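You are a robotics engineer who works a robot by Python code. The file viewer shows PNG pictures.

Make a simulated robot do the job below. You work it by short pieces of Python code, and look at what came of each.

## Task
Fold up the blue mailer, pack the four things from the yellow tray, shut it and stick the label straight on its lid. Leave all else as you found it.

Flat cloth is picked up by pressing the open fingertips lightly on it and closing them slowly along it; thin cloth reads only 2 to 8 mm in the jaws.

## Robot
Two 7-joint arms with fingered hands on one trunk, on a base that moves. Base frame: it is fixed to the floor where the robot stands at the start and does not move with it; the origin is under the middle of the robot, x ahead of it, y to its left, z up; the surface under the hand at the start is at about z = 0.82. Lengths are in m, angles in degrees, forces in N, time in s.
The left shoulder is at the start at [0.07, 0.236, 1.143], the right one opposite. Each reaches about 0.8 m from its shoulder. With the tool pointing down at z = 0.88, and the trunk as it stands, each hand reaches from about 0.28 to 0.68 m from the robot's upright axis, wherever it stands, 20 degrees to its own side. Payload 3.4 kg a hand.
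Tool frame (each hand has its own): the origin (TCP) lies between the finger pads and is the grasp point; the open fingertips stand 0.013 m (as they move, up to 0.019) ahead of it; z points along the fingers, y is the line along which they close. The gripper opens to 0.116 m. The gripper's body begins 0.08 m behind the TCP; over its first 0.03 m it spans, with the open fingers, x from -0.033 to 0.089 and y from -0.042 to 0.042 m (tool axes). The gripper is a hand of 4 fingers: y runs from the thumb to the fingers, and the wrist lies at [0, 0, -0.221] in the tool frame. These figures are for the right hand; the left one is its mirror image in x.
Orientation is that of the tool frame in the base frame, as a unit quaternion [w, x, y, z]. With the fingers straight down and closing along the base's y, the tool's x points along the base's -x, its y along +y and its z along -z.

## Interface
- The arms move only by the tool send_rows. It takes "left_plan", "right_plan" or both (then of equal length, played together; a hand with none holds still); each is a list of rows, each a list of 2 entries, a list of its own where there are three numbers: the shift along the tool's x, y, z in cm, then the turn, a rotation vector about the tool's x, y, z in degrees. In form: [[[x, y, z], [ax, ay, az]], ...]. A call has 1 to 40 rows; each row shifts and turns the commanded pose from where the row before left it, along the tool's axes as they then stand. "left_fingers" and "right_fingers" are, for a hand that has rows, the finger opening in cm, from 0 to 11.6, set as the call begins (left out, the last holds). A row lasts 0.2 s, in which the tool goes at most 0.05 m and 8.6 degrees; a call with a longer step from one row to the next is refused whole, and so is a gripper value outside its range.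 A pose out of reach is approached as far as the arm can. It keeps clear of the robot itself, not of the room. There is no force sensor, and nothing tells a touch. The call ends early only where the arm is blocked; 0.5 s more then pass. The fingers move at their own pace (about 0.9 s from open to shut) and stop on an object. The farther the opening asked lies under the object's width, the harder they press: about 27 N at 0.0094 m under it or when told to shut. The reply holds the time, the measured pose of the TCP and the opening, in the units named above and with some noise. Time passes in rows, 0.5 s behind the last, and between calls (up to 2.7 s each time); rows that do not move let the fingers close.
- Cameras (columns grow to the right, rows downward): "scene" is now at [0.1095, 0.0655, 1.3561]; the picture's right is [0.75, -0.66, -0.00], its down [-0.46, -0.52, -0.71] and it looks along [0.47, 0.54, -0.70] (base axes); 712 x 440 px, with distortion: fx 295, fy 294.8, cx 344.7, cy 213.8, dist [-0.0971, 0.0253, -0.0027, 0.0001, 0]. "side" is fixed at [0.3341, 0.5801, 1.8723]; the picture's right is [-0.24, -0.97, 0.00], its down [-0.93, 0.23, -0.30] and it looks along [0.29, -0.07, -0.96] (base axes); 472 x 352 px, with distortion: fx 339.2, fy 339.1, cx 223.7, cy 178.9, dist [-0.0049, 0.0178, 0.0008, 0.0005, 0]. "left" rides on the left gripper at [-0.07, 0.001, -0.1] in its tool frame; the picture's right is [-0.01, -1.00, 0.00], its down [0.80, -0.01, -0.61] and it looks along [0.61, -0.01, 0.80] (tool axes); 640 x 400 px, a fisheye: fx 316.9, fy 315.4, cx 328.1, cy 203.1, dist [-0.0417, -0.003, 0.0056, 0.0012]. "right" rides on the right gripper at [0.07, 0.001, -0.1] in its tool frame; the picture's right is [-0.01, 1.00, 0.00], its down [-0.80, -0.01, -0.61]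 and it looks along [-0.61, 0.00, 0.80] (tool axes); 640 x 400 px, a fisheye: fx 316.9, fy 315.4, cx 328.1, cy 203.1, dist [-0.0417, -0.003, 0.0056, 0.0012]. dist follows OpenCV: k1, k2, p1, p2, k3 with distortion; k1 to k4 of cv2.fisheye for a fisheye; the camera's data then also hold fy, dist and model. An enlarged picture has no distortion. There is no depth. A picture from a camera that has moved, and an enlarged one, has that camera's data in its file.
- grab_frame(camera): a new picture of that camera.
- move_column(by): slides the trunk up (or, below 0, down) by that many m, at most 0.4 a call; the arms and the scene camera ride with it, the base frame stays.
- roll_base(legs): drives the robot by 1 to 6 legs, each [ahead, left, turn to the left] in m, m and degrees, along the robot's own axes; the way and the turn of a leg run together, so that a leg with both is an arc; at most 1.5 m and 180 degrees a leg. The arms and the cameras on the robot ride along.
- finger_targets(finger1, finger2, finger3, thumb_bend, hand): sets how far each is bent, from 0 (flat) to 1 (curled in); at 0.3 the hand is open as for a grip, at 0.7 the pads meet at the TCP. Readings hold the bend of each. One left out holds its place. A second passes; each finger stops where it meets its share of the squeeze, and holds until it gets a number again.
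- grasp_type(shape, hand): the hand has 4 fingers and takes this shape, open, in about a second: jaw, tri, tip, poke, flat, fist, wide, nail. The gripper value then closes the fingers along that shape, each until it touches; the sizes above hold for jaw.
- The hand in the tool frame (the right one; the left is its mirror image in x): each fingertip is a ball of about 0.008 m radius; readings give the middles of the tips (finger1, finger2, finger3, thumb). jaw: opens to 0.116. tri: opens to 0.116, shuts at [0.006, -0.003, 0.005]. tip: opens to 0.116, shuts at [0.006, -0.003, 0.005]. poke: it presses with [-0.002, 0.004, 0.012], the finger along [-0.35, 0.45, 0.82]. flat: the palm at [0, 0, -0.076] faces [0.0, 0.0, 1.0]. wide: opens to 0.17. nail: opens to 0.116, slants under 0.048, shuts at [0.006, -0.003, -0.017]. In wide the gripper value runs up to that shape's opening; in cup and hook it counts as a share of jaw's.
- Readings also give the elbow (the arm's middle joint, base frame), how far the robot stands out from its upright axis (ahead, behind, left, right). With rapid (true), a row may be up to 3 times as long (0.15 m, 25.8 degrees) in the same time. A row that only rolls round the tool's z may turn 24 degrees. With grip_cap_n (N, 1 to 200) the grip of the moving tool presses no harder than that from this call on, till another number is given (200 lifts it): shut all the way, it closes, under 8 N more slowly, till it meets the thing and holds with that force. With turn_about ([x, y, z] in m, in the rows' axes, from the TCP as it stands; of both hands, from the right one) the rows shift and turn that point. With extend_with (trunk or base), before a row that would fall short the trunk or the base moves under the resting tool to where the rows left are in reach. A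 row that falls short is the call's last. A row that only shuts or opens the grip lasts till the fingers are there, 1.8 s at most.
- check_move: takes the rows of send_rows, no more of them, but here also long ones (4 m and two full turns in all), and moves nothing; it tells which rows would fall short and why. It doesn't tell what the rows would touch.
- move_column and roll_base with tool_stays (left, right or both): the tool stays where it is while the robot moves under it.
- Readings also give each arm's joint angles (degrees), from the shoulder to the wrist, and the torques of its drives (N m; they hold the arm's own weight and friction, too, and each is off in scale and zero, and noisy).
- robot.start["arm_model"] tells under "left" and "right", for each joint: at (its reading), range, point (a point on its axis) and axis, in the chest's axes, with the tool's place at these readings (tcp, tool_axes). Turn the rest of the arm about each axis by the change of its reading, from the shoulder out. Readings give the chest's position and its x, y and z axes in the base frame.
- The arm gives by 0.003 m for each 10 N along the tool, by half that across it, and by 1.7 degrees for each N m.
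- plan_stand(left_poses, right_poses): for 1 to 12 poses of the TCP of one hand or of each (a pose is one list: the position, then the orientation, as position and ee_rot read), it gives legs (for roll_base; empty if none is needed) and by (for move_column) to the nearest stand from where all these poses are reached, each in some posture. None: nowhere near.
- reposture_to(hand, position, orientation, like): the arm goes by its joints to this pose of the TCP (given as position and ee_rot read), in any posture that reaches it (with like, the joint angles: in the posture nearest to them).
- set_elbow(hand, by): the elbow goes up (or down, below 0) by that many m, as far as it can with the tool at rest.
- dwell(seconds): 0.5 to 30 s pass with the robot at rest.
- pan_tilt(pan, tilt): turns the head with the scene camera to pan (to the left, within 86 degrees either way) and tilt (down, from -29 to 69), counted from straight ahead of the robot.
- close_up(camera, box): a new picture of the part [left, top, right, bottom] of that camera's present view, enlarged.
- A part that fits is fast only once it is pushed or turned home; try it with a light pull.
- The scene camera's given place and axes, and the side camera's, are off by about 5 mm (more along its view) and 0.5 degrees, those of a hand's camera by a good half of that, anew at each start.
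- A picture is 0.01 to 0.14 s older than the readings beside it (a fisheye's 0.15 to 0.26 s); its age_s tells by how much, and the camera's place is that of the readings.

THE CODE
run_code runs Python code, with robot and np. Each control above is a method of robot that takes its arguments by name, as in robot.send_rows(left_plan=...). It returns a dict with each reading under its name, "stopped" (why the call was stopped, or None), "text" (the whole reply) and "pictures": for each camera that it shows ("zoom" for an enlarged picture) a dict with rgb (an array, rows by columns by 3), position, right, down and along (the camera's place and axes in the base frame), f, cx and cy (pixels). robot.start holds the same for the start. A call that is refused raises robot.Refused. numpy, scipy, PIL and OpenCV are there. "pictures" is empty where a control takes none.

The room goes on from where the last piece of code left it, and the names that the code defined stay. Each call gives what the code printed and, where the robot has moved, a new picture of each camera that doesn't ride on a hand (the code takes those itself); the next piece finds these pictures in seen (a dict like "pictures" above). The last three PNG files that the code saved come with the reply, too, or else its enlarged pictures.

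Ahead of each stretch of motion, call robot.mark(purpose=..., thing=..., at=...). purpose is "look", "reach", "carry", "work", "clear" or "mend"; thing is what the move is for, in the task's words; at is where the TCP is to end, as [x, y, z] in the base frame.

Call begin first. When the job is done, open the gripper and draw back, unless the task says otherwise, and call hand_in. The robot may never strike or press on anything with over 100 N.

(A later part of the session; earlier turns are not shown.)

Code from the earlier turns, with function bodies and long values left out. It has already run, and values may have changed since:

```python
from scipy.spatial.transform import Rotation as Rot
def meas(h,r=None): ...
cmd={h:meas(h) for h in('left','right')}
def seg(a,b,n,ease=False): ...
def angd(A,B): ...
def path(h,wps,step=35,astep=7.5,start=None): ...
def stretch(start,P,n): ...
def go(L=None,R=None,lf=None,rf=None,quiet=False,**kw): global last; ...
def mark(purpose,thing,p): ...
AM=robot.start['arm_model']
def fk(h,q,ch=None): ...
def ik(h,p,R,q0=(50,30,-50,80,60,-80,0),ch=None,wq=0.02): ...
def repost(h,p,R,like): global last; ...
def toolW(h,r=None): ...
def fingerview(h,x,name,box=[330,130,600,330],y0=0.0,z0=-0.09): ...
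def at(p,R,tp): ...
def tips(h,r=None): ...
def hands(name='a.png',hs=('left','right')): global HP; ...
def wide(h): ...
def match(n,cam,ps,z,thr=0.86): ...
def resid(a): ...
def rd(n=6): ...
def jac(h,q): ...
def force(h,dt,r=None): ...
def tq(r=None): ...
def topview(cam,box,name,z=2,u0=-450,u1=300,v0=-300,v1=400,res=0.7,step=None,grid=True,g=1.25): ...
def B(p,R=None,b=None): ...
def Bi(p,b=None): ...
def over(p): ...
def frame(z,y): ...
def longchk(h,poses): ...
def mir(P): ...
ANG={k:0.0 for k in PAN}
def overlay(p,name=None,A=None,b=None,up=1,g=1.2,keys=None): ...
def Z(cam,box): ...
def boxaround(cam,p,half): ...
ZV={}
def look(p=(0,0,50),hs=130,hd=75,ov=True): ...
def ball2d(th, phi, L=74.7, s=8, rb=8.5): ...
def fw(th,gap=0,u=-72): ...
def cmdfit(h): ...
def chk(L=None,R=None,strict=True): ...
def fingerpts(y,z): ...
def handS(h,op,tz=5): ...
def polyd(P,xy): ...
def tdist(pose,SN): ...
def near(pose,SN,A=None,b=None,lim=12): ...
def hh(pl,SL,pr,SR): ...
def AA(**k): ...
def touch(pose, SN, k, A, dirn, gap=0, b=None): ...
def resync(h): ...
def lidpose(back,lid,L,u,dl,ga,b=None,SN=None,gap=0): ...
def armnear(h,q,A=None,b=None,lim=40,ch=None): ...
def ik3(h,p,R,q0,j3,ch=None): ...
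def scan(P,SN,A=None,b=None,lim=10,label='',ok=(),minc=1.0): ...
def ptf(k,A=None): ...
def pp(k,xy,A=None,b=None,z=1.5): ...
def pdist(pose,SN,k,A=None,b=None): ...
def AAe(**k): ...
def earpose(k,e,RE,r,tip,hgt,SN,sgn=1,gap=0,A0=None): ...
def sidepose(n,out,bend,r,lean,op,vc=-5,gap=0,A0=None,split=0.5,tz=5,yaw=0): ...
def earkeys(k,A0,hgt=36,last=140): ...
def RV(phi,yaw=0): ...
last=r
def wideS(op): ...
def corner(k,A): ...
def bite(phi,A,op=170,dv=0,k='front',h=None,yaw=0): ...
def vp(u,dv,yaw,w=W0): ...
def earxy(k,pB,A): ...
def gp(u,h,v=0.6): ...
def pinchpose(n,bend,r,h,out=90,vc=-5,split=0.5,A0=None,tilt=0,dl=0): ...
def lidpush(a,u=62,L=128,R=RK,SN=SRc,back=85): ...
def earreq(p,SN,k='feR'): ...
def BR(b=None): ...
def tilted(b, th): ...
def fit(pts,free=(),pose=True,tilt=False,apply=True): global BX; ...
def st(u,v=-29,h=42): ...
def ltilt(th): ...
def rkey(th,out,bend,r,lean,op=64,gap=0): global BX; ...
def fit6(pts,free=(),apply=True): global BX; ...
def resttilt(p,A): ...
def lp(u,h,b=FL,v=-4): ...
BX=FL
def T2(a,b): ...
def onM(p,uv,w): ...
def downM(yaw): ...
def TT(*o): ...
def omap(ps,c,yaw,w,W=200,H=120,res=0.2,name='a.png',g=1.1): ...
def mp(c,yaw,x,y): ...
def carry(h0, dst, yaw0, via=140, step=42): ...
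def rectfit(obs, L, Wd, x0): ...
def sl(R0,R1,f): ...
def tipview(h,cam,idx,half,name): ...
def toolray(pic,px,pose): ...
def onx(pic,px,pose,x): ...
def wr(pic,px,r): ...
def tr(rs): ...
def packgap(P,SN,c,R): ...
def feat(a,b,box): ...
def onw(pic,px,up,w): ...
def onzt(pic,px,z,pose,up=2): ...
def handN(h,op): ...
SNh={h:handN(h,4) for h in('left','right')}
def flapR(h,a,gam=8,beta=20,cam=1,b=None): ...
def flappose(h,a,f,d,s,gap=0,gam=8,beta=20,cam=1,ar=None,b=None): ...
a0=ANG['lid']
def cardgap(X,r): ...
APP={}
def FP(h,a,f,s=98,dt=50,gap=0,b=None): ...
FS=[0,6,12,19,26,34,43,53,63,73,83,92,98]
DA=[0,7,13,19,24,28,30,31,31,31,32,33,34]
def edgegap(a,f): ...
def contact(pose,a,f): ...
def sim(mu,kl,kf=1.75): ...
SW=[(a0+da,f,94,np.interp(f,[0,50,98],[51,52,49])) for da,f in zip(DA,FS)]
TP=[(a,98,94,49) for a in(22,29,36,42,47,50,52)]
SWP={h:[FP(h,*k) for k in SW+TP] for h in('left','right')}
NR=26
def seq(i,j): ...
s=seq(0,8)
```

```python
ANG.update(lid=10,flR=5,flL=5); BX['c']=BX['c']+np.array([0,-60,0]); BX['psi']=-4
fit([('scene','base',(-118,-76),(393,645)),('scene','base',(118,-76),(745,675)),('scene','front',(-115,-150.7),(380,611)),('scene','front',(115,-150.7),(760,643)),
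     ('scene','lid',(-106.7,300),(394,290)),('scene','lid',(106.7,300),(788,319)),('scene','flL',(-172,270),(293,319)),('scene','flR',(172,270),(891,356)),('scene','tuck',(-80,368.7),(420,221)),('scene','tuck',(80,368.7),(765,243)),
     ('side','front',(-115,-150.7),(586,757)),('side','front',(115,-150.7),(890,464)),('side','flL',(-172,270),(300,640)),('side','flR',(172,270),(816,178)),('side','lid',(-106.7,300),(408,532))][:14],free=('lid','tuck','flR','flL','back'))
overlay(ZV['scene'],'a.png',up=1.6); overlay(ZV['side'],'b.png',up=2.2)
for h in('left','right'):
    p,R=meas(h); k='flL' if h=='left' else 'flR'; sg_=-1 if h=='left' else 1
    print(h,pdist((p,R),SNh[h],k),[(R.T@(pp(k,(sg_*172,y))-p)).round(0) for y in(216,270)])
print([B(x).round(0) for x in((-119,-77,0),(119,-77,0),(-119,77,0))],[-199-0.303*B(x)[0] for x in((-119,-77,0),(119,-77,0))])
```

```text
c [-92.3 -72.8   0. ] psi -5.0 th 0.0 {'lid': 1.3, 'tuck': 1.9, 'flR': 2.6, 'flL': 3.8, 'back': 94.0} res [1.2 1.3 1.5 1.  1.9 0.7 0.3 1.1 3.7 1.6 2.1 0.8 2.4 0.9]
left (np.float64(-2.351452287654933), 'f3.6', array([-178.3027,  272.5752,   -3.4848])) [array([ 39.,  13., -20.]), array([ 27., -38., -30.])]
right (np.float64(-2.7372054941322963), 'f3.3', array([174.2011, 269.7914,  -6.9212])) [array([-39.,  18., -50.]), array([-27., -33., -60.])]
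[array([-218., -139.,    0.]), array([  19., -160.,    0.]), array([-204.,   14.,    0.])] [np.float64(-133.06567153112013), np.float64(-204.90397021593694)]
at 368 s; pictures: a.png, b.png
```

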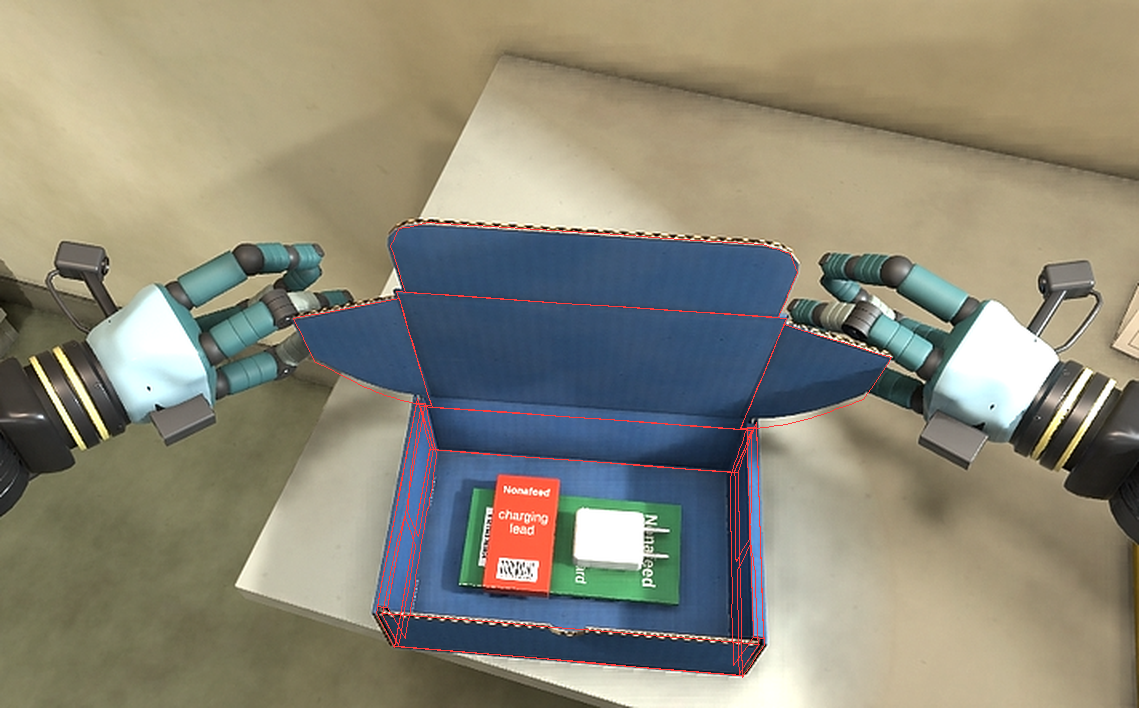

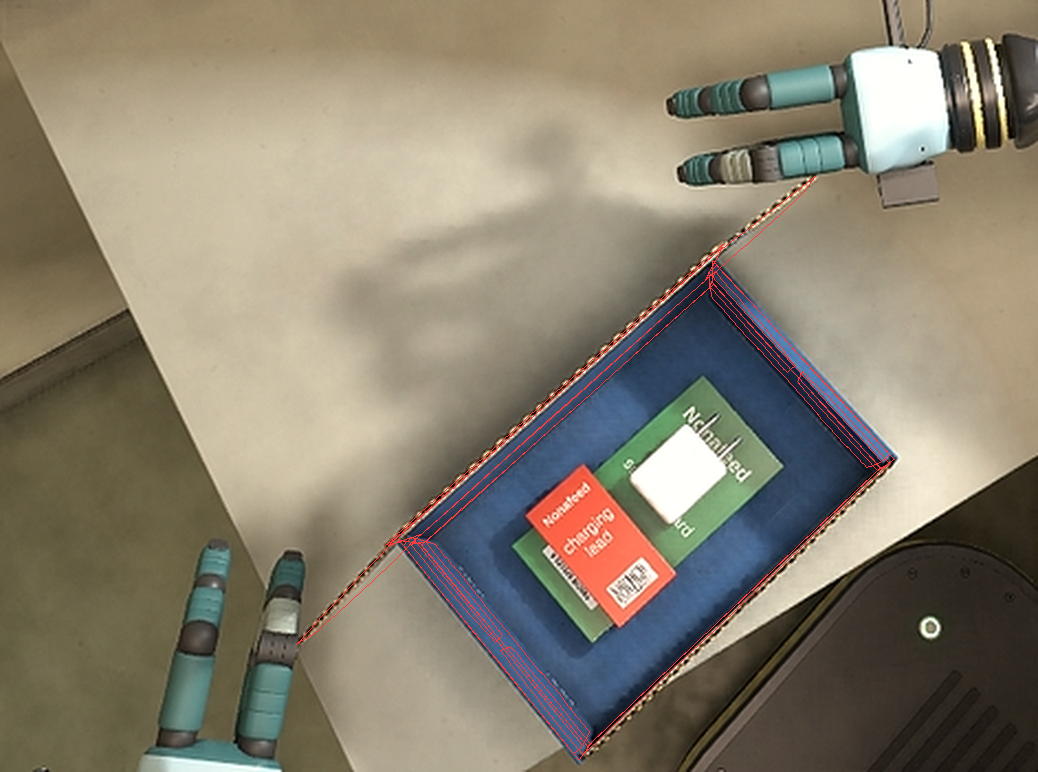

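```python
ANG.update(back=89,lid=7,flR=3,flL=3)
fit([('scene','base',(-118,-76),(393,645)),('scene','base',(118,-76),(745,675)),('scene','front',(-115,-150.7),(380,611)),('scene','front',(115,-150.7),(760,643)),
     ('scene','lid',(-106.7,300),(394,290)),('scene','lid',(106.7,300),(788,319)),('scene','flL',(-172,270),(293,319)),('scene','flR',(172,270),(891,356)),('scene','tuck',(-80,368.7),(420,221)),('scene','tuck',(80,368.7),(765,243)),
     ('scene','lid',(-106.7,151.2),(428,398)),('scene','lid',(106.7,151.2),(745,418)),('scene','flL',(-172,216),(315,360)),('scene','flR',(172,216),(866,394)),
     ('side','front',(-115,-150.7),(586,757)),('side','front',(115,-150.7),(890,464)),('side','flL',(-172,270),(300,640)),('side','flR',(172,270),(816,178))],free=('lid','tuck','flR','flL','back'))
overlay(ZV['scene'],'a.png',up=1.6)
aN=ANG['lid']; LEAN=ANG['back']-90
def FP(h,a,f,gam,beta=0,s=101,dt=49,gap=0,b=None):
    e=np.radians(max(gam-f,0)); sg_=1 if h=='right' else -1; k='flR' if sg_>0 else 'flL'
    R,U,S_,Nn=flapR(h,a,gam,beta,1,b); A=AA(lid=a,flR=f,flL=f)
    d=65.3-(65.3-dt)*np.cos(e)+9.5*np.sin(e); zz=-9.5*np.cos(e)-(65.3-dt)*np.sin(e)
    tp=np.array([-19*sg_,10*np.sign(R[:,1]@S_),5]); p=pp(k,(sg_*(106.7+d),151.2+s,zz+1.5),A,b)
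    n=-R[:,0]*sg_ if gam>f else BR(b)@ptf(k,A)[0][:,2]
    return touch(at(p,R,tp),SNh[h],k,A,n,gap,b),A
def Lean(L): return L-LEAN
for h in('left','right'):
    q=np.array(last[h+'_joint angles']); k='flL' if h=='left' else 'flR'
    print(h,cmd[h][0].round(0))
    for L,f,gam,be in((-2,2,42,8),(-2,2,60,0),(-2,2,78,0),(-15,30,78,0),(-20,60,68,0),(-20,75,58,6),(-18,88,42,14),(-14,98,28,22),(20,98,20,24),(50,98,18,24)):
        ps,A=FP(h,Lean(L),f,gam,be); r=ik3(h,ps[0],ps[1],q,-20); q=r[0]; pts=fk(h,q)[2]
        print('  ',L,f,gam,ps[0].round(0),near(ps,SNh[h],A,lim=15),q.round(0).tolist(),r[1],pts[5].round(0),pts[3].round(0))
```

```text
c [-92.3 -72.8   0. ] psi -5.0 th 0.0 {'lid': 7.5, 'tuck': -0.2, 'flR': 3.2, 'flL': 4.8, 'back': 89.8} res [1.3 1.2 1.5 0.9 2.1 0.8 0.5 0.8 3.8 1.7 3.9 4.6 1.2 1.9 2.  0.9 2.2 1.5]
left [-260.   43.  161.]
   -2 2 42 [-267.   50.  169.] {'flL': (0.0, 'f3.11')} [-5.0, 55.0, -20.0, 110.0, 140.0, -24.0, 82.0] 0.0 [-442.  -82.  198.] [-566. -354.  261.]
   -2 2 60 [-274.   45.  167.] {'flL': (0.0, 'f2.12')} [-19.0, 45.0, -14.0, 118.0, 164.0, -7.0, 51.0] 0.2 [-401. -137.  174.] [-535. -405.  229.]
   -2 2 78 [-280.   38.  167.] {'flL': (0.0, 'f2.12')} [-23.0, 39.0, -20.0, 125.0, 113.0, 19.0, 93.0] 0.0 [-345. -174.  175.] [-513. -425.  215.]
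   -15 30 78 [-273.   28.  169.] {'flL': (0.0, 'f3.12')} [-21.0, 44.0, -20.0, 134.0, 158.0, 31.0, 58.0] 0.0 [-337. -176.  225.] [-531. -411.  228.]
   -20 60 68 [-247.   15.  174.] {'flL': (0.0, 'f2.12')} [-9.0, 62.0, -31.0, 136.0, 164.0, 30.0, 71.0] 1.3 [-347. -171.  243.] [-581. -362.  283.]
   -20 75 58 [-234.   11.  177.] {'flL': (0.0, 'f3.16')} [8.0, 72.0, -45.0, 134.0, 164.0, 19.0, 78.0] 4.7 [-367. -153.  248.] [-601. -332.  328.]
   -18 88 42 [-226.    9.  179.] {'flL': (0.0, 'f3.nail')} [-4.0, 60.0, -20.0, 126.0, 84.0, -27.0, 149.0] 0.0 [-396. -105.  263.] [-578. -349.  280.]
   -14 98 28 [-216.    3.  179.] {'flL': (0.0, 'f3.nail')} [4.0, 54.0, -20.0, 119.0, 97.0, -47.0, 131.0] 0.0 [-404.  -64.  275.] [-561. -325.  260.]
   20 98 20 [-219.  -51.  156.] {'lid': (10.3, 'th.nail'), 'flL': (0.0, 'f3.nail')} [-15.0, 64.0, -20.0, 123.0, 131.0, -27.0, 62.0] 0.0 [-417. -134.  209.] [-587. -373.  293.]
   50 98 18 [-221.  -81.  112.] {'lid': (9.2, 'th.nail'), 'flL': (0.0, 'f3.nail'), 'outL': (6.7, 'f2.15'), 'spL': (5.8, 'f2.16'), 'inL': (9.2, 'f2.16')} [-24.0, 50.0, -20.0, 111.0, 153.0, -39.0, 1.0] 0.0 [-422. -173.  115.] [-552. -414.  250.]
right [ 66.  35. 161.]
   -2 2 42 [101.  18. 169.] {'flR': (0.0, 'f3.11')} [-28.0, 61.0, -5.0, 118.0, 164.0, -17.0, 59.0] 0.6 [ 251. -143.  197.] [ 364. -409.  293.]
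   -2 2 60 [107.  11. 167.] {'flR': (0.0, 'f2.12')} [-35.0, 38.0, -1.0, 125.0, 164.0, -6.0, 46.0] 0.4 [ 200. -189.  173.] [ 291. -474.  231.]
   -2 2 78 [112.   4. 167.] {'flR': (0.0, 'f2.12')} [-31.0, 49.0, -20.0, 130.0, 106.0, 36.0, 105.0] 0.0 [ 139. -216.  175.] [ 326. -444.  252.]
   -15 30 78 [103.  -5. 169.] {'flR': (0.0, 'f2.12')} [-29.0, 57.0, -20.0, 140.0, 138.0, 43.0, 84.0] 0.0 [ 131. -217.  224.] [ 350. -424.  275.]
   -20 60 68 [ 76. -13. 174.] {'flR': (0.0, 'f3.12')} [-26.0, 67.0, -20.0, 143.0, 150.0, 37.0, 86.0] 0.0 [ 142. -212.  245.] [ 374. -398.  310.]
   -20 75 58 [ 62. -15. 177.] {'flR': (0.0, 'f3.16')} [-22.0, 77.0, -20.0, 141.0, 153.0, 26.0, 90.0] 0.0 [ 163. -196.  253.] [ 391. -374.  351.]
   -18 88 42 [ 53. -15. 179.] {'flR': (0.0, 'f3.nail')} [-15.0, 85.0, -21.0, 134.0, 164.0, 4.0, 82.0] 0.3 [ 202. -158.  262.] [ 398. -355.  386.]
   -14 98 28 [ 43. -20. 179.] {'flR': (0.0, 'f3.nail')} [-7.0, 78.0, -20.0, 128.0, 115.0, -22.0, 125.0] 0.0 [ 216. -118.  275.] [ 392. -354.  358.]
   20 98 20 [ 37. -73. 156.] {'lid': (10.3, 'th.nail'), 'flR': (0.0, 'f3.nail')} [-40.0, 72.0, -4.0, 130.0, 164.0, -16.0, 31.0] 1.1 [ 217. -188.  208.] [ 385. -406.  340.]
   50 98 18 [  33. -103.  112.] {'lid': (9.2, 'th.nail'), 'flR': (0.0, 'f3.nail'), 'outR': (6.7, 'f2.15'), 'spR': (5.8, 'f2.16'), 'inR': (9.2, 'f2.16')} [-39.0, 51.0, -11.0, 117.0, 164.0, -35.0, -13.0] 0.3 [ 215. -229.  115.] [ 334. -462.  271.]
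at 368 s; pictures: a.png
```

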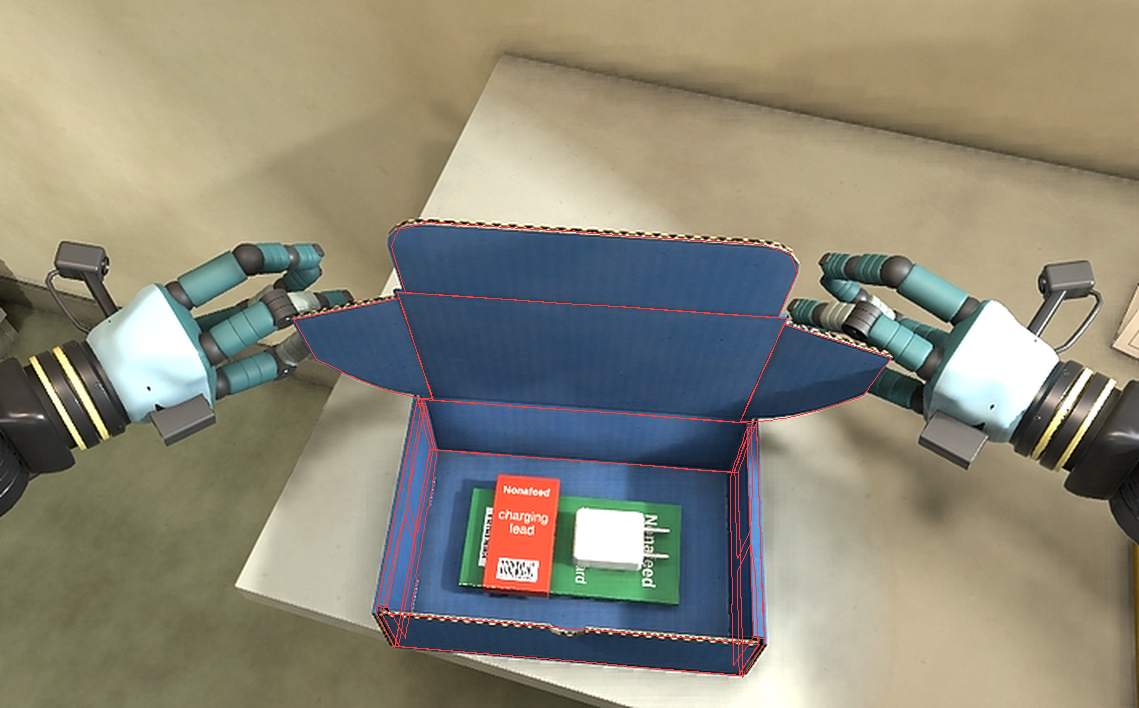

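```python
SG={h:handN(h,2) for h in('left','right')}
def TPose(h,a,f,tilt=24,cam=-1,dc=37,sc=108,up=0,b=None,A=None):
    # cam=-1: camera toward the crease; fingertip centres at depth dc, length sc on the flap
    sg_=1 if h=='right' else -1; k='flR' if sg_>0 else 'flL'; A=A or AA(lid=a,flR=f,flL=f)
    Rf=BR(b)@ptf(k,AA(lid=a,flR=f,flL=f,back=A['back']))[0]; D=Rf[:,0]*sg_; S_=Rf[:,1]; t=np.radians(tilt)
    z=-S_*np.cos(t)-D*np.sin(t); x=(D*np.cos(t)-S_*np.sin(t))*cam*sg_
    R=np.stack([x,np.cross(z,x),z],1)
    return at(pp(k,(sg_*(106.7+dc),151.2+sc),AA(lid=a,flR=f,flL=f,back=A['back']),b),R,(0,0,4.7+up)),A
def moved(b,dv,psi=None,du=0): 
    o=dict(b); o['c']=b['c']+np.array([du,dv,0]); o['psi']=b['psi'] if psi is None else psi; return o
for cam,tilt in((-1,24),(1,12)):
  for h in('left','right'):
    print(h,cam); q=np.array([50,50,-70,90,90,-80,70 if cam<0 else -110.])
    for a,f,dv in((-15,0,0),(-15,50,15),(-10,102,45),(20,102,85),(50,102,100)):
        b=moved(BX,dv); ps,A=TPose(h,a,f,tilt,cam,b=b); best=None
        for j3 in(-80,-55,-30):
            r=ik3(h,ps[0],ps[1],q,j3); m=np.min(np.minimum(r[0]-np.array(AM[h]['range'])[:,0],np.array(AM[h]['range'])[:,1]-r[0]))-r[1]*5
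            if best is None or m>best[0]: best=(m,r)
        r=best[1]; q=r[0]; pts=fk(h,q)[2]
        print('  ',a,f,ps[0].round(0),near(ps,SG[h],A,b,lim=14),q.round(0).tolist(),r[1],pts[5].round(0),pts[3].round(0))
```

```text
left -1
   -15 0 [-228.   45.  185.] {'lid': (12.9, 'f1.16'), 'flL': (-0.5, 'f1.16')} [78.0, 39.0, -80.0, 81.0, 108.0, -88.0, 40.0] 0.0 [-314.  106.  380.] [-494. -140.  382.]
   -15 50 [-217.   30.  193.] {'lid': (12.1, 'th.16'), 'flL': (-0.5, 'f1.16')} [79.0, 46.0, -80.0, 106.0, 89.0, -79.0, 106.0] 0.0 [-275.   22.  406.] [-521. -158.  390.]
   -10 102 [-185.   39.  194.] {'lid': (6.8, 'th.nail'), 'tuck': (12.5, 'cam'), 'flL': (-0.5, 'f1.16')} [78.0, 30.0, -80.0, 106.0, 67.0, -96.0, 170.0] 0.0 [-171.  -13.  408.] [-455. -119.  379.]
   20 102 [-190.   23.  169.] {'lid': (6.8, 'th.nail'), 'tuck': (12.5, 'cam'), 'flL': (-0.5, 'f3.16')} [29.0, 27.0, -55.0, 129.0, 2.0, -100.0, 157.0] 0.0 [-185. -129.  330.] [-447. -229.  211.]
   50 102 [-193.    2.  120.] {'lid': (6.8, 'th.nail'), 'tuck': (12.5, 'cam'), 'flL': (-0.5, 'f2.16')} [-30.0, -1.0, -30.0, 123.0, -62.0, -33.0, 149.0] 0.0 [-193. -211.  183.] [-327. -484.  178.]
right -1
   -15 0 [ 62.  20. 185.] {'lid': (12.9, 'f1.16'), 'flR': (-0.5, 'f2.16')} [76.0, 53.0, -80.0, 93.0, 109.0, -83.0, 46.0] 0.0 [156.  65. 380.] [ 327. -188.  386.]
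   -15 50 [ 46.   7. 193.] {'lid': (12.1, 'th.16'), 'flR': (-0.5, 'f1.16')} [78.0, 57.0, -80.0, 115.0, 88.0, -78.0, 114.0] 0.0 [102. -11. 406.] [ 340. -201.  394.]
   -10 102 [ 11.  22. 194.] {'lid': (6.8, 'th.nail'), 'tuck': (12.5, 'cam'), 'flR': (-0.5, 'f2.16')} [55.0, 29.0, -55.0, 112.0, 50.0, -114.0, 168.0] 0.0 [-12. -27. 408.] [ 239. -157.  294.]
   20 102 [  6.   6. 169.] {'lid': (6.8, 'th.nail'), 'tuck': (12.5, 'cam'), 'flR': (-0.5, 'f1.16')} [-8.0, -12.0, -30.0, 132.0, -38.0, -89.0, 118.0] 0.0 [ -26. -143.  330.] [  56. -383.  160.]
   50 102 [  3. -15. 120.] {'lid': (6.8, 'th.nail'), 'tuck': (12.5, 'cam'), 'flR': (-0.5, 'f1.16')} [-35.0, -5.0, -30.0, 123.0, -76.0, -37.0, 158.0] 0.0 [ -34. -224.  183.] [  85. -505.  189.]
left 1
   -15 0 [-227.   45.  185.] {'lid': (11.8, 'f3.16'), 'flL': (-0.5, 'th.16')} [79.0, 33.0, -80.0, 80.0, 100.0, -95.0, -136.0] 0.0 [-268.  106.  394.] [-469. -124.  386.]
   -15 50 [-216.   31.  193.] {'lid': (11.0, 'f2.16'), 'flL': (-0.5, 'th.16')} [80.0, 36.0, -80.0, 94.0, 92.0, -92.0, -76.0] 0.0 [-244.   56.  411.] [-483. -131.  391.]
   -10 102 [-186.   40.  194.] {'lid': (6.1, 'f2.6'), 'tuck': (6.1, 'f2.6'), 'flL': (-0.5, 'f2.16')} [80.0, 27.0, -80.0, 94.0, 79.0, -98.0, -17.0] 0.0 [-177.   33.  415.] [-443. -113.  387.]
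   20 102 [-190.   24.  170.] {'lid': (6.1, 'f2.6'), 'tuck': (6.1, 'f2.6'), 'flL': (-0.5, 'f1.16')} [66.0, 38.0, -80.0, 124.0, 40.0, -92.0, -1.0] 0.0 [-191.  -92.  359.] [-489. -151.  335.]
   50 102 [-194.    2.  121.] {'lid': (6.1, 'f2.6'), 'tuck': (6.1, 'f2.6'), 'flL': (-0.5, 'f3.16')} [31.0, 40.0, -80.0, 129.0, -24.0, -84.0, 4.0] 0.0 [-201. -192.  226.] [-501. -246.  234.]
right 1
   -15 0 [ 61.  20. 185.] {'lid': (11.8, 'f3.16'), 'flR': (-0.5, 'f3.16')} [78.0, 46.0, -80.0, 92.0, 101.0, -92.0, -128.0] 0.0 [112.  72. 394.] [ 304. -164.  388.]
   -15 50 [ 45.   8. 193.] {'lid': (11.0, 'f2.16'), 'flR': (-0.5, 'th.16')} [80.0, 47.0, -80.0, 104.0, 93.0, -90.0, -68.0] 0.0 [ 77.  28. 411.] [ 309. -168.  393.]
   -10 102 [ 11.  23. 194.] {'lid': (6.1, 'f2.6'), 'tuck': (6.1, 'f2.6'), 'flR': (-0.5, 'th.16')} [80.0, 36.0, -80.0, 102.0, 80.0, -98.0, -8.0] 0.0 [  1.  18. 415.] [ 264. -135.  388.]
   20 102 [  6.   7. 170.] {'lid': (6.1, 'f2.6'), 'tuck': (6.1, 'f2.6'), 'flR': (-0.5, 'th.16')} [65.0, 41.0, -80.0, 128.0, 39.0, -97.0, 8.0] 0.0 [ -13. -108.  359.] [ 285. -165.  335.]
   50 102 [  3. -15. 121.] {'lid': (6.1, 'f2.6'), 'tuck': (6.1, 'f2.6'), 'flR': (-0.5, 'f3.16')} [28.0, 39.0, -80.0, 130.0, -28.0, -93.0, 7.0] 0.0 [ -23. -208.  226.] [ 277. -259.  225.]
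at 368 s; pictures: none, as the robot has not moved
```

```python
def jpath(h,T,qT,wp,NR,r0=0,r1=0,start=None,q0=None):
    st=start or cmd[h]; q0=np.array(last[h+'_joint angles']) if q0 is None else q0
    wp=np.array([st[0]]+list(wp)+[T[0]]); L=np.r_[0,np.cumsum(np.linalg.norm(np.diff(wp,axis=0),axis=1))]
    t=np.linspace(0,1,NR+1)[1:]; e=0.6*t+0.4*(3*t*t-2*t**3)
    pos=np.stack([np.interp(e*L[-1],L,wp[:,i]) for i in range(3)],1); pos[1:-1]=0.25*pos[:-2]+0.5*pos[1:-1]+0.25*pos[2:]
    e0=Rot.from_matrix(st[1]@fk(h,q0)[1].T).as_rotvec(); e1=Rot.from_matrix(T[1]@fk(h,qT)[1].T).as_rotvec()
    Rf=lambda tt:Rot.from_rotvec(e0*(1-tt)+e1*tt).as_matrix()@fk(h,q0+(qT-q0)*tt)[1]
    g=np.linspace(0,1,61); Rg=[Rf(x) for x in g]; c=np.r_[0,np.cumsum([angd(a,b) for a,b in zip(Rg[:-1],Rg[1:])])]
    Rs=[Rf(np.interp(np.clip((i+1-r0)/(NR-r0-r1),0,1)*c[-1],c,g)) for i in range(NR)]
    P=list(zip(pos,Rs)); print(h,'turn %.0f'%c[-1],'steps',np.round([angd(a[1],b[1]) for a,b in zip([st]+P[:-1],P)],1).max(),np.round([np.linalg.norm(a[0]-b[0]) for a,b in zip([st]+P[:-1],P)],1).max())
    return P
Arest=AA(lid=-10,back=86,flR=1,flL=1); PRE={}
for h in('left','right'):
    sg_=1 if h=='right' else -1; U=BR()[:,0]*sg_; V=BR()[:,1]; c=cmd[h][0]
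    T,_=TPose(h,-10,1,12,1,dc=38,up=58,A=Arest); qT=ik3(h,T[0],T[1],[70,45,-70,90,100,-90,-130],-70)[0]; print(T[0].round(0),qT)
    e_=B((sg_*205,0,0)); du=(e_-c)@U
    P0=path(h,[(c+U*du*0.5+V*10,None,14),(c+U*du+V*12+[0,0,8],None,16)]); P0=[P0[i] for i in (range(len(P0)))]
    PRE[h]=(P0,T,qT,U,V)
n0=max(len(PRE[h][0]) for h in PRE)
for h in PRE:
    P0,T,qT,U,V=PRE[h]; P0=stretch(P0,n0) if False else [x for x in seg(cmd[h],P0[-1],n0)]
    c=P0[-1][0]
    P=P0+jpath(h,T,qT,[c+U*14+[0,0,45],np.r_[(T[0]+U*52)[:2],T[0][2]+6]],29,start=P0[-1]); APP[h]=P
    SNo=handN(h,36)
    for nm,A in(('now',ANG),('rest',Arest),('far',AA(lid=-20,back=85.5,flR=1,flL=1))): scan(P[n0-1:],SNo,A=A,lim=25,minc=-99,label=h+nm)
    print(np.round([pdist(p,SNh[h],'flR' if h=='right' else 'flL',Arest)[0] for p in P[:n0+2]],0))
chk(L=APP['left'],R=APP['right'],strict=False)
```

```text
[-239.   62.  241.] [  80.    31.1  -70.    76.3   96.6 -104.8 -135.2]
[ 75.  34. 241.] [  78.7   44.8  -70.    88.7  100.1 -101.8 -127.4]
left turn 269 steps 9.3 5.6
leftnow {'flL': (21.4, 'f3.11', 3)}
leftrest {'flL': (1.1, 'f3.nail', 0)}
leftfar {'flL': (15.4, 'f2.nail', 0)}
[-6. -4. -2. -2.  3.  4.  6.]
right turn 262 steps 9.0 5.6
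rightnow {}
rightrest {'flR': (2.4, 'f3.nail', 2)}
rightfar {'flR': (5.7, 'f3.nail', 0)}
[-8. -8. -8.  2. 13. 14. 15.]
34 rows: every row is in reach
at 368 s; pictures: scene, side
```

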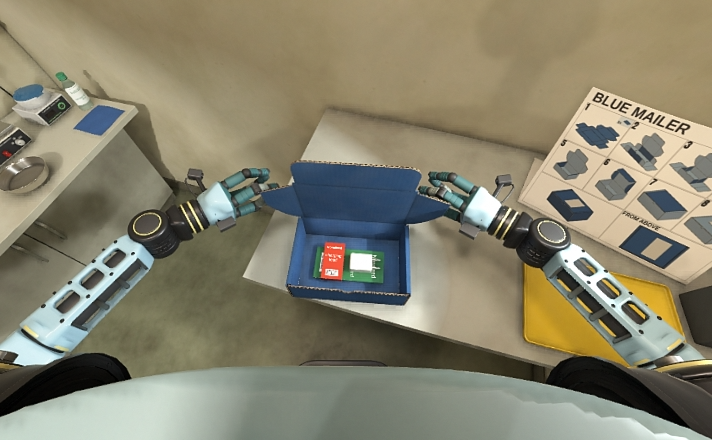

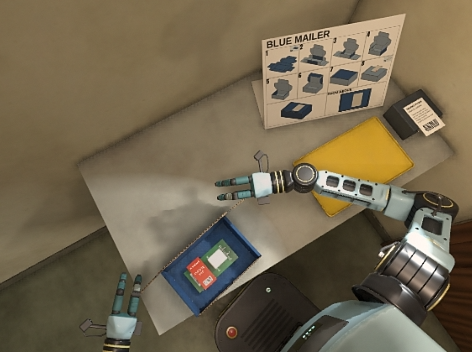

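```python
P={}
for h in('left','right'):
    sg_=1 if h=='right' else -1; U=BR()[:,0]*sg_; V=BR()[:,1]; c,R=cmd[h]; du=(B((sg_*214,0,0))-c)@U
    P[h]=[(c+U*du*e+V*v+[0,0,w],R) for e,v,w in((.08,4,0),(.25,9,0),(.5,12,1),(.78,13,4),(1,13,12))]
chk(L=P['left'],R=P['right'])
mark('mend','side flaps of the lid',P['right'][-1][0])
go(L=P['left'],R=P['right'])
ANG.update(lid=-10,back=86,flR=1,flL=1)
look((0,20,130),175,105)
```

```text
5 rows: every row is in reach
  >> left joints allow a turn about the tool's z of: [260.0, -120.0]
  >> right joints allow a turn about the tool's z of: [120.0, -260.0]
left at [-294.8   56.6  172.3] err [ 0.8 -2.8 -0.4] ang 0.3 open 3.6 q [-8.4, 53.2, -12.2, 108.0, 134.3, -30.2, 73.7] tq [6.46, 5.79, 6.15, 4.02, 0.31, 0.03, -0.16]
right at [130.7  39.6 174.2] err [-1.9 -2.8  1.5] ang 0.3 open 3.2 q [-19.5, 53.6, 0.9, 107.3, 139.0, -36.4, 69.3] tq [3.36, 6.11, 4.96, 2.44, 0.57, -0.1, 0.04]
at 369 s; pictures: scene, side, a.png, b.png
```

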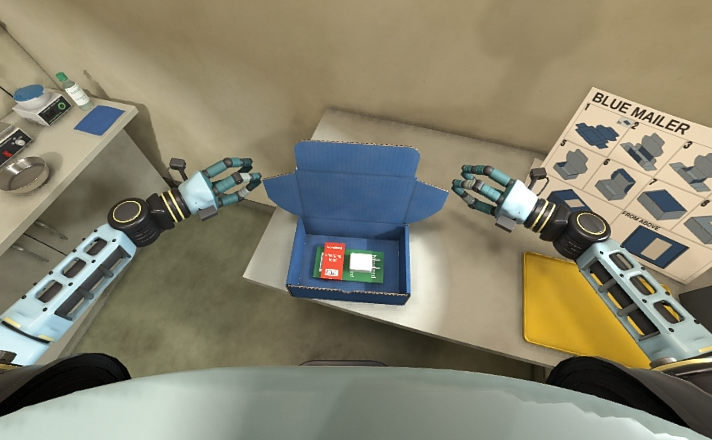

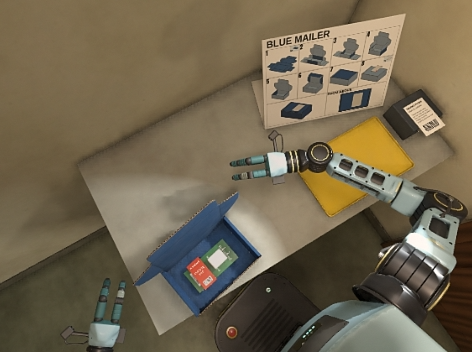

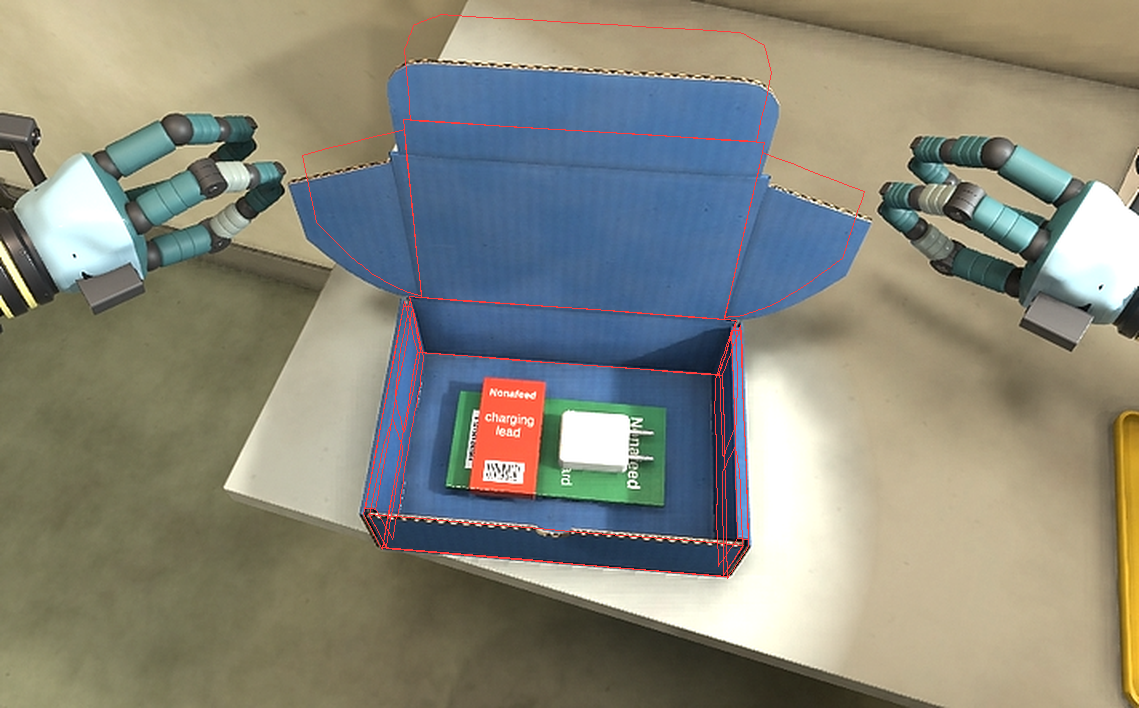

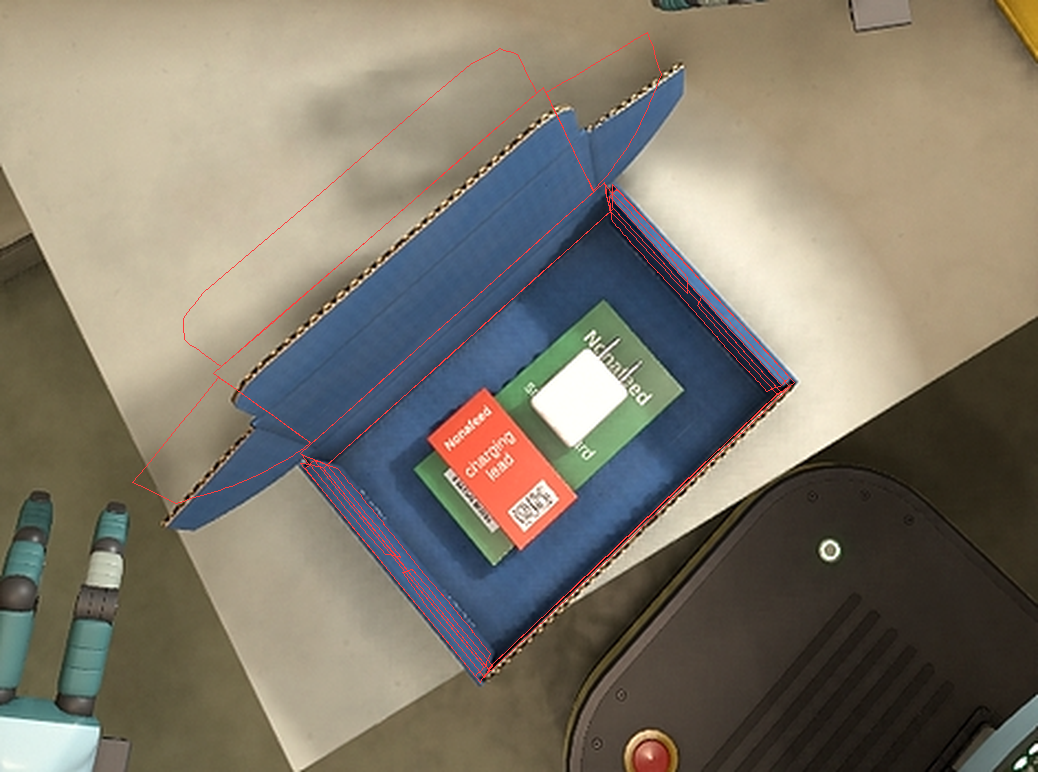

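```python
ANG.update(lid=0,back=87)
fit([('scene','base',(-118,-76),(381,547)),('scene','base',(118,-76),(729,576)),('scene','front',(-115,-150.7),(367,513)),('scene','front',(115,-150.7),(743,544)),
     ('scene','lid',(-106.7,300),(393,149)),('scene','lid',(106.7,300),(768,176)),('scene','flL',(-172,270),(290,182)),('scene','flR',(172,270),(870,220)),('scene','tuck',(-80,368.7),(420,61)),('scene','tuck',(80,368.7),(745,79)),
     ('scene','lid',(-106.7,151.2),(419,298)),('scene','lid',(106.7,151.2),(727,320)),('scene','flL',(-172,216),(306,239)),('scene','flR',(172,216),(845,276)),
     ('side','front',(-115,-150.7),(487,678)),('side','front',(115,-150.7),(792,386)),('side','flL',(-172,270),(166,523)),('side','flR',(172,270),(683,66)),('side','lid',(-106.7,300),(252,420)),('side','lid',(106.7,300),(585,131)),('side','flL',(-172,216),(192,530)),('side','flR',(172,216),(683,98))],free=('lid','tuck','flR','flL','back'))
overlay(ZV['side'],'b.png',up=2.2)
aN=ANG['lid']
for h in('left','right'):
    sg_=1 if h=='right' else -1; U=BR()[:,0]*sg_; V=BR()[:,1]; c=cmd[h][0]
    T,_=TPose(h,aN,ANG['flR' if sg_>0 else 'flL'],12,1,dc=38,up=54); qT=ik3(h,T[0],T[1],[70,45,-70,90,100,-90,-130],-70)[0]; print(T[0].round(0),qT)
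    P=jpath(h,T,qT,[c+U*6+[0,0,40],np.r_[(T[0]+U*48)[:2],T[0][2]+4]],32); APP[h]=P
    scan(P,handN(h,36),lim=30,minc=6,label=h)
chk(L=APP['left'],R=APP['right'])
mark('reach','side flaps of the lid',APP['right'][-1][0])
go(L=APP['left'],R=APP['right'],lf=34,rf=34)
hands('c.png')
look((0,50,170),175,105)
```

```text
c [-92.6 -72.8   0. ] psi -4.9 th 0.0 {'lid': 0.0, 'tuck': -0.5, 'flR': 3.3, 'flL': 2.9, 'back': 87.0} res [0.7 0.9 1.5 0.7 2.4 0.6 1.9 2.1 3.7 1.5 1.5 2.1 2.5 0.9 1.7 1.3 1.3 1.1
 1.3 2.5 1.3 2.1]
[-241.   26.  242.] [  78.2   43.8  -70.   100.9   93.3  -95.2 -124.8]
left turn 275 steps 8.6 5.0
left {'flL': (11.3, 'f3.nail', 3)}
[ 71.  -1. 242.] [  77.8   55.7  -70.   110.7   95.2  -92.7 -117.4]
right turn 268 steps 8.4 5.6
right {'flR': (26.1, 'f3.nail', 4)}
32 rows: every row is in reach
  >> left joints allow a turn about the tool's z of: [40.0, -290.0]
  >> right joints allow a turn about the tool's z of: [290.0, -50.0]
left at [-241.4   27.7  243.2] err [0.  1.3 1.3] ang 0.2 open 33.7 q [67.4, 39.9, -56.0, 102.0, 85.8, -103.6, -124.3] tq [12.61, -0.47, 6.67, 1.69, -0.05, 0.1, -0.12]
right at [ 71.5  -3.8 243.4] err [ 0.5 -2.9  1.5] ang 0.3 open 32.9 q [60.5, 50.5, -48.8, 112.5, 87.0, -103.4, -116.6] tq [9.85, 0.86, 5.29, -0.02, 0.22, 0.09, -0.04]
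at 376 s; pictures: scene, side, c.png, a.png, b.png
```

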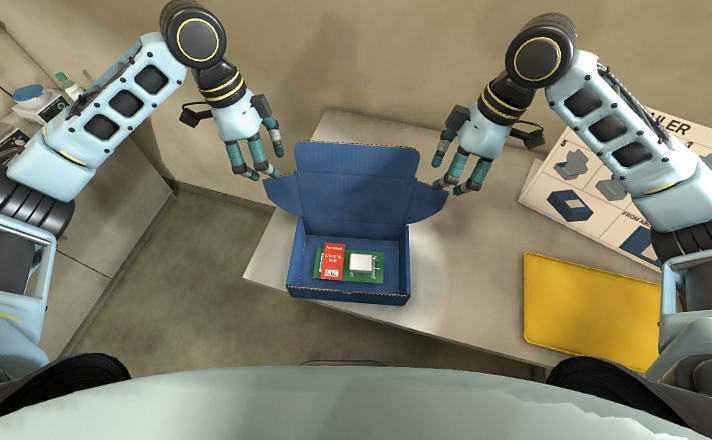

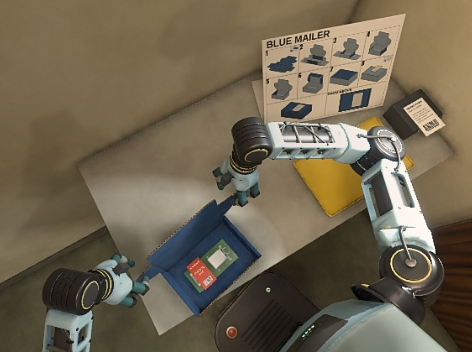

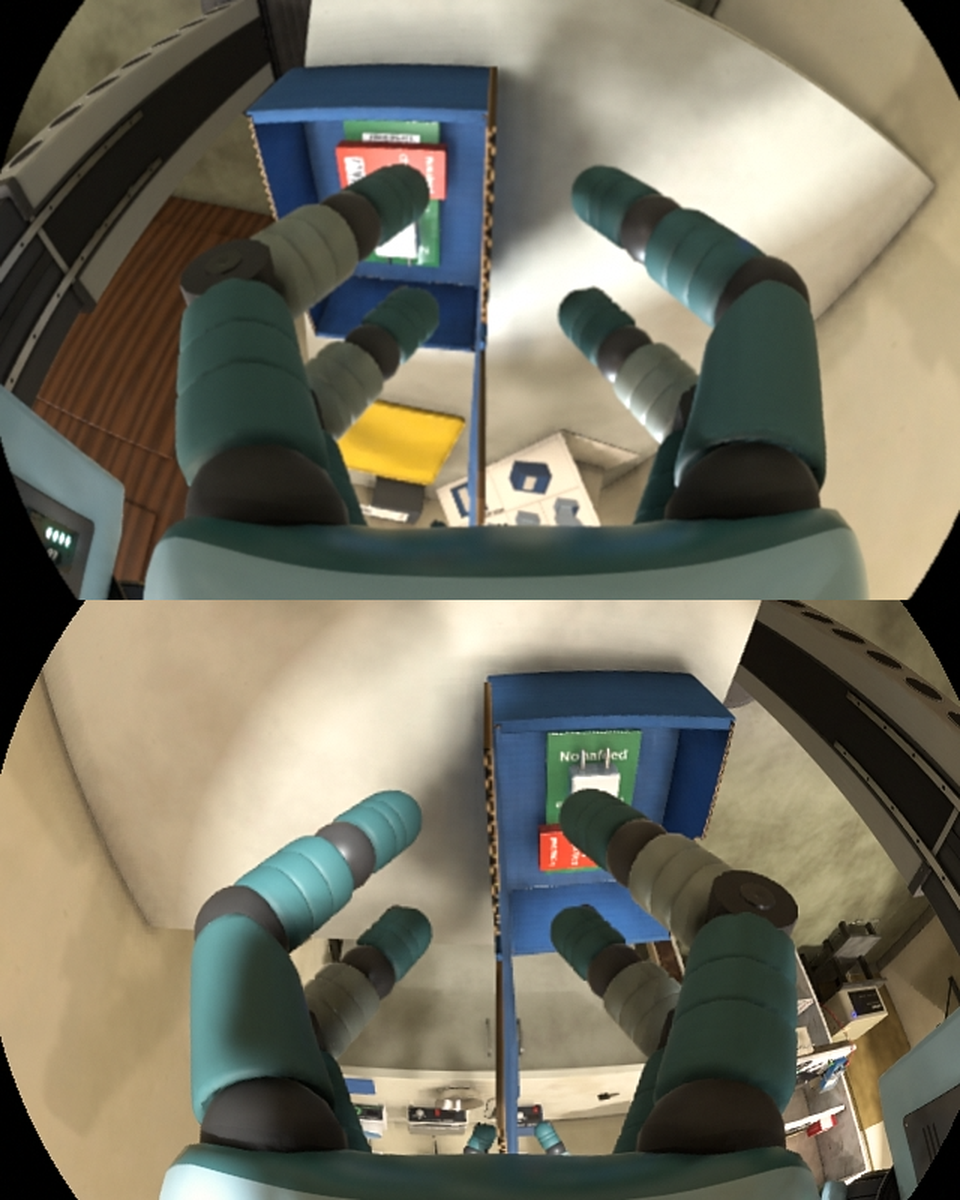

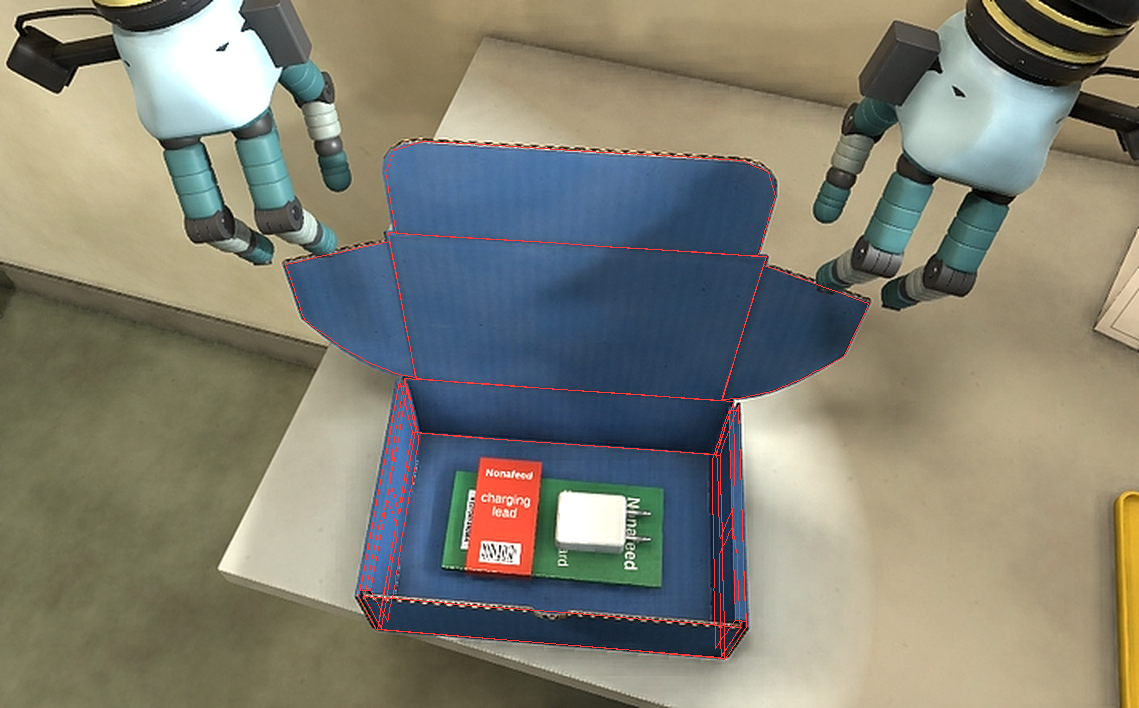

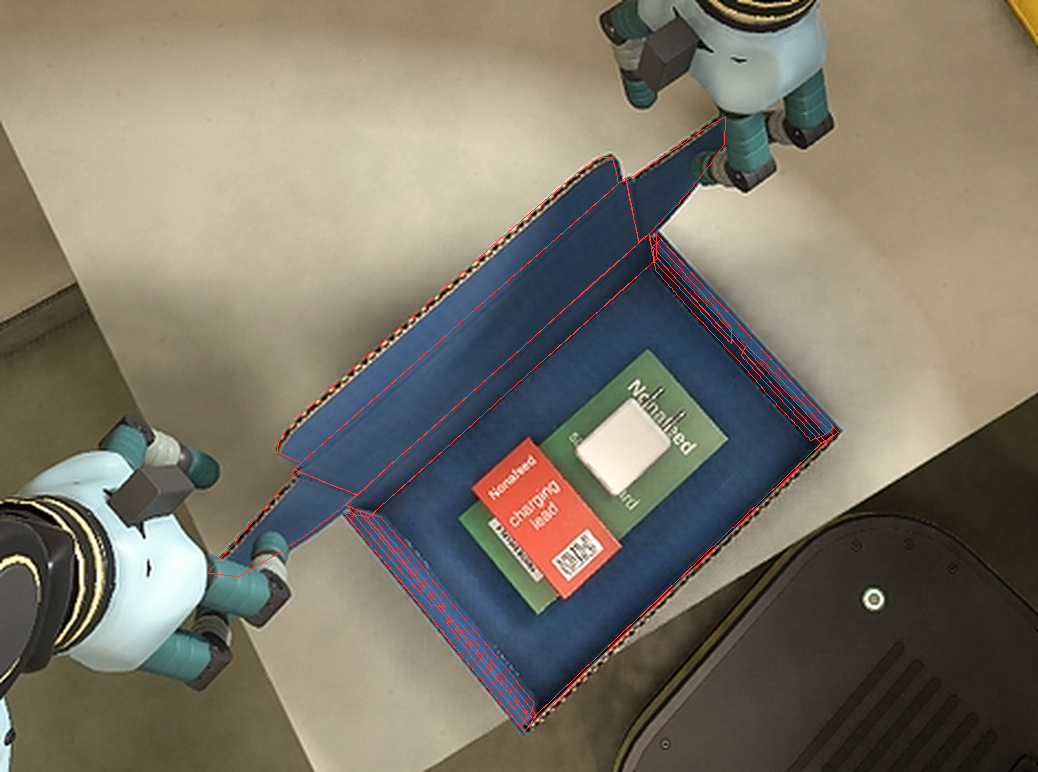

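```python
BX0=dict(BX); AN0=dict(ANG)
def Tkey(h,a,f,dv,dpsi,back=None,up=0):
    b=moved(BX0,dv,BX0['psi']+dpsi,-0.04*dv); A=dict(AN0); A.update(lid=a,flR=f,flL=f,back=back or AN0['back'])
    ps,_=TPose(h,a,f,12,1,dc=38,b=b,A=A,up=up); return ps,A,b
K1=[(0,3+ (102-3)*e,dv,dv/100*3.5,86) for e,dv in zip(np.linspace(0,1,14)[1:],np.interp(np.linspace(0,1,14)[1:],[0,.1,.9,1],[0,3,66,72]))]
K2=[(a,102,dv,dv/100*3.5,bk) for a,dv,bk in((5,78,86),(12,84,86.5),(19,90,87),(26,95,87.5),(33,98,88),(40,100,88.5),(45,100,89),(49,100,89),(51,100,89))]
G={h:[Tkey(h,0,AN0['flR' if h=='right' else 'flL'],0,0,up=u_)[0] for u_ in(38,20,7,0)] for h in('left','right')}
FK1={h:[Tkey(h,*k) for k in K1] for h in G}; FK2={h:[Tkey(h,*k) for k in K2] for h in G}
for h in G:
    scan(G[h],handN(h,30),lim=20,minc=3,label=h)
    w={}
    for ps,A,b in FK1[h]+FK2[h]:
        for k,v in near(ps,SG[h],A,b,16).items():
            if k not in w or v[0]<w[k][0]: w[k]=v
    print(w); P=G[h]+[x[0] for x in FK1[h]+FK2[h]]
    print(np.round([angd(a[1],b[1]) for a,b in zip(P[:-1],P[1:])],1).max(),np.round([np.linalg.norm(a[0]-b[0]) for a,b in zip(P[:-1],P[1:])],1).max(),P[-1][0].round(0))
chk(L=G['left']+[x[0] for x in FK1['left']+FK2['left']],R=G['right']+[x[0] for x in FK1['right']+FK2['right']])
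mark('reach','side flaps of the lid',G['right'][-1][0])
go(L=G['left'],R=G['right'],lf=26,rf=26,quiet=True)
go(L=[G['left'][-1]]*2,R=[G['right'][-1]]*2,lf=0,rf=0,grip_cap_n=200)
for h in G: print(np.round(np.array(last[h+'_fingertips'])*1000,1).tolist())
t0=tq()
hands('c.png')
look((0,50,150),150,95)
```

```text
left {'flL': (13.4, 'f2.16', 1), 'tuck': (17.7, 'block', 3)}
{'lid': (7.1, 'f2.6'), 'flL': (-0.5, 'f1.16'), 'tuck': (7.1, 'f2.6'), 'spL': (13.5, 'th.nail'), 'inL': (14.3, 'th.nail')}
7.9 18.0 [-196.   -4.  120.]
right {'flR': (13.4, 'f2.16', 1), 'tuck': (17.7, 'block', 3)}
{'lid': (7.1, 'f2.6'), 'flR': (-0.5, 'f1.16'), 'tuck': (7.1, 'f2.6'), 'spR': (13.5, 'th.nail'), 'inR': (14.3, 'th.nail')}
7.5 18.0 [  1.  -9. 120.]
26 rows: every row is in reach
  >> left joints allow a turn about the tool's z of: [40.0, -300.0]
  >> right joints allow a turn about the tool's z of: [290.0, -50.0]
  >> left joints allow a turn about the tool's z of: [40.0, -300.0]
  >> right joints allow a turn about the tool's z of: [290.0, -50.0]
left at [-230.3   23.6  187.7] err [ 0.2  0.2 -1.4] ang 0.2 open 0.2 q [61.9, 39.6, -59.0, 102.5, 80.7, -97.7, -125.0] tq [11.84, 0.77, 7.08, 1.53, -0.13, 0.16, -0.1]
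right at [ 59.3  -3.3 190. ] err [-0.4 -1.4  0.8] ang 0.3 open 0.0 q [54.7, 50.3, -52.1, 112.9, 81.2, -97.2, -117.7] tq [9.85, 1.84, 5.62, 0.59, 0.27, 0.04, 0.01]
[[-19.6, 6.5, 4.2], [19.0, 7.7, 3.6], [18.9, -3.7, 4.0], [-18.6, -5.7, 3.9]]
[[19.0, 6.5, 4.1], [-18.8, 5.7, 5.3], [-19.3, -6.5, 4.3], [18.1, -7.8, 4.3]]
at 379 s; pictures: scene, side, c.png, a.png, b.png
```

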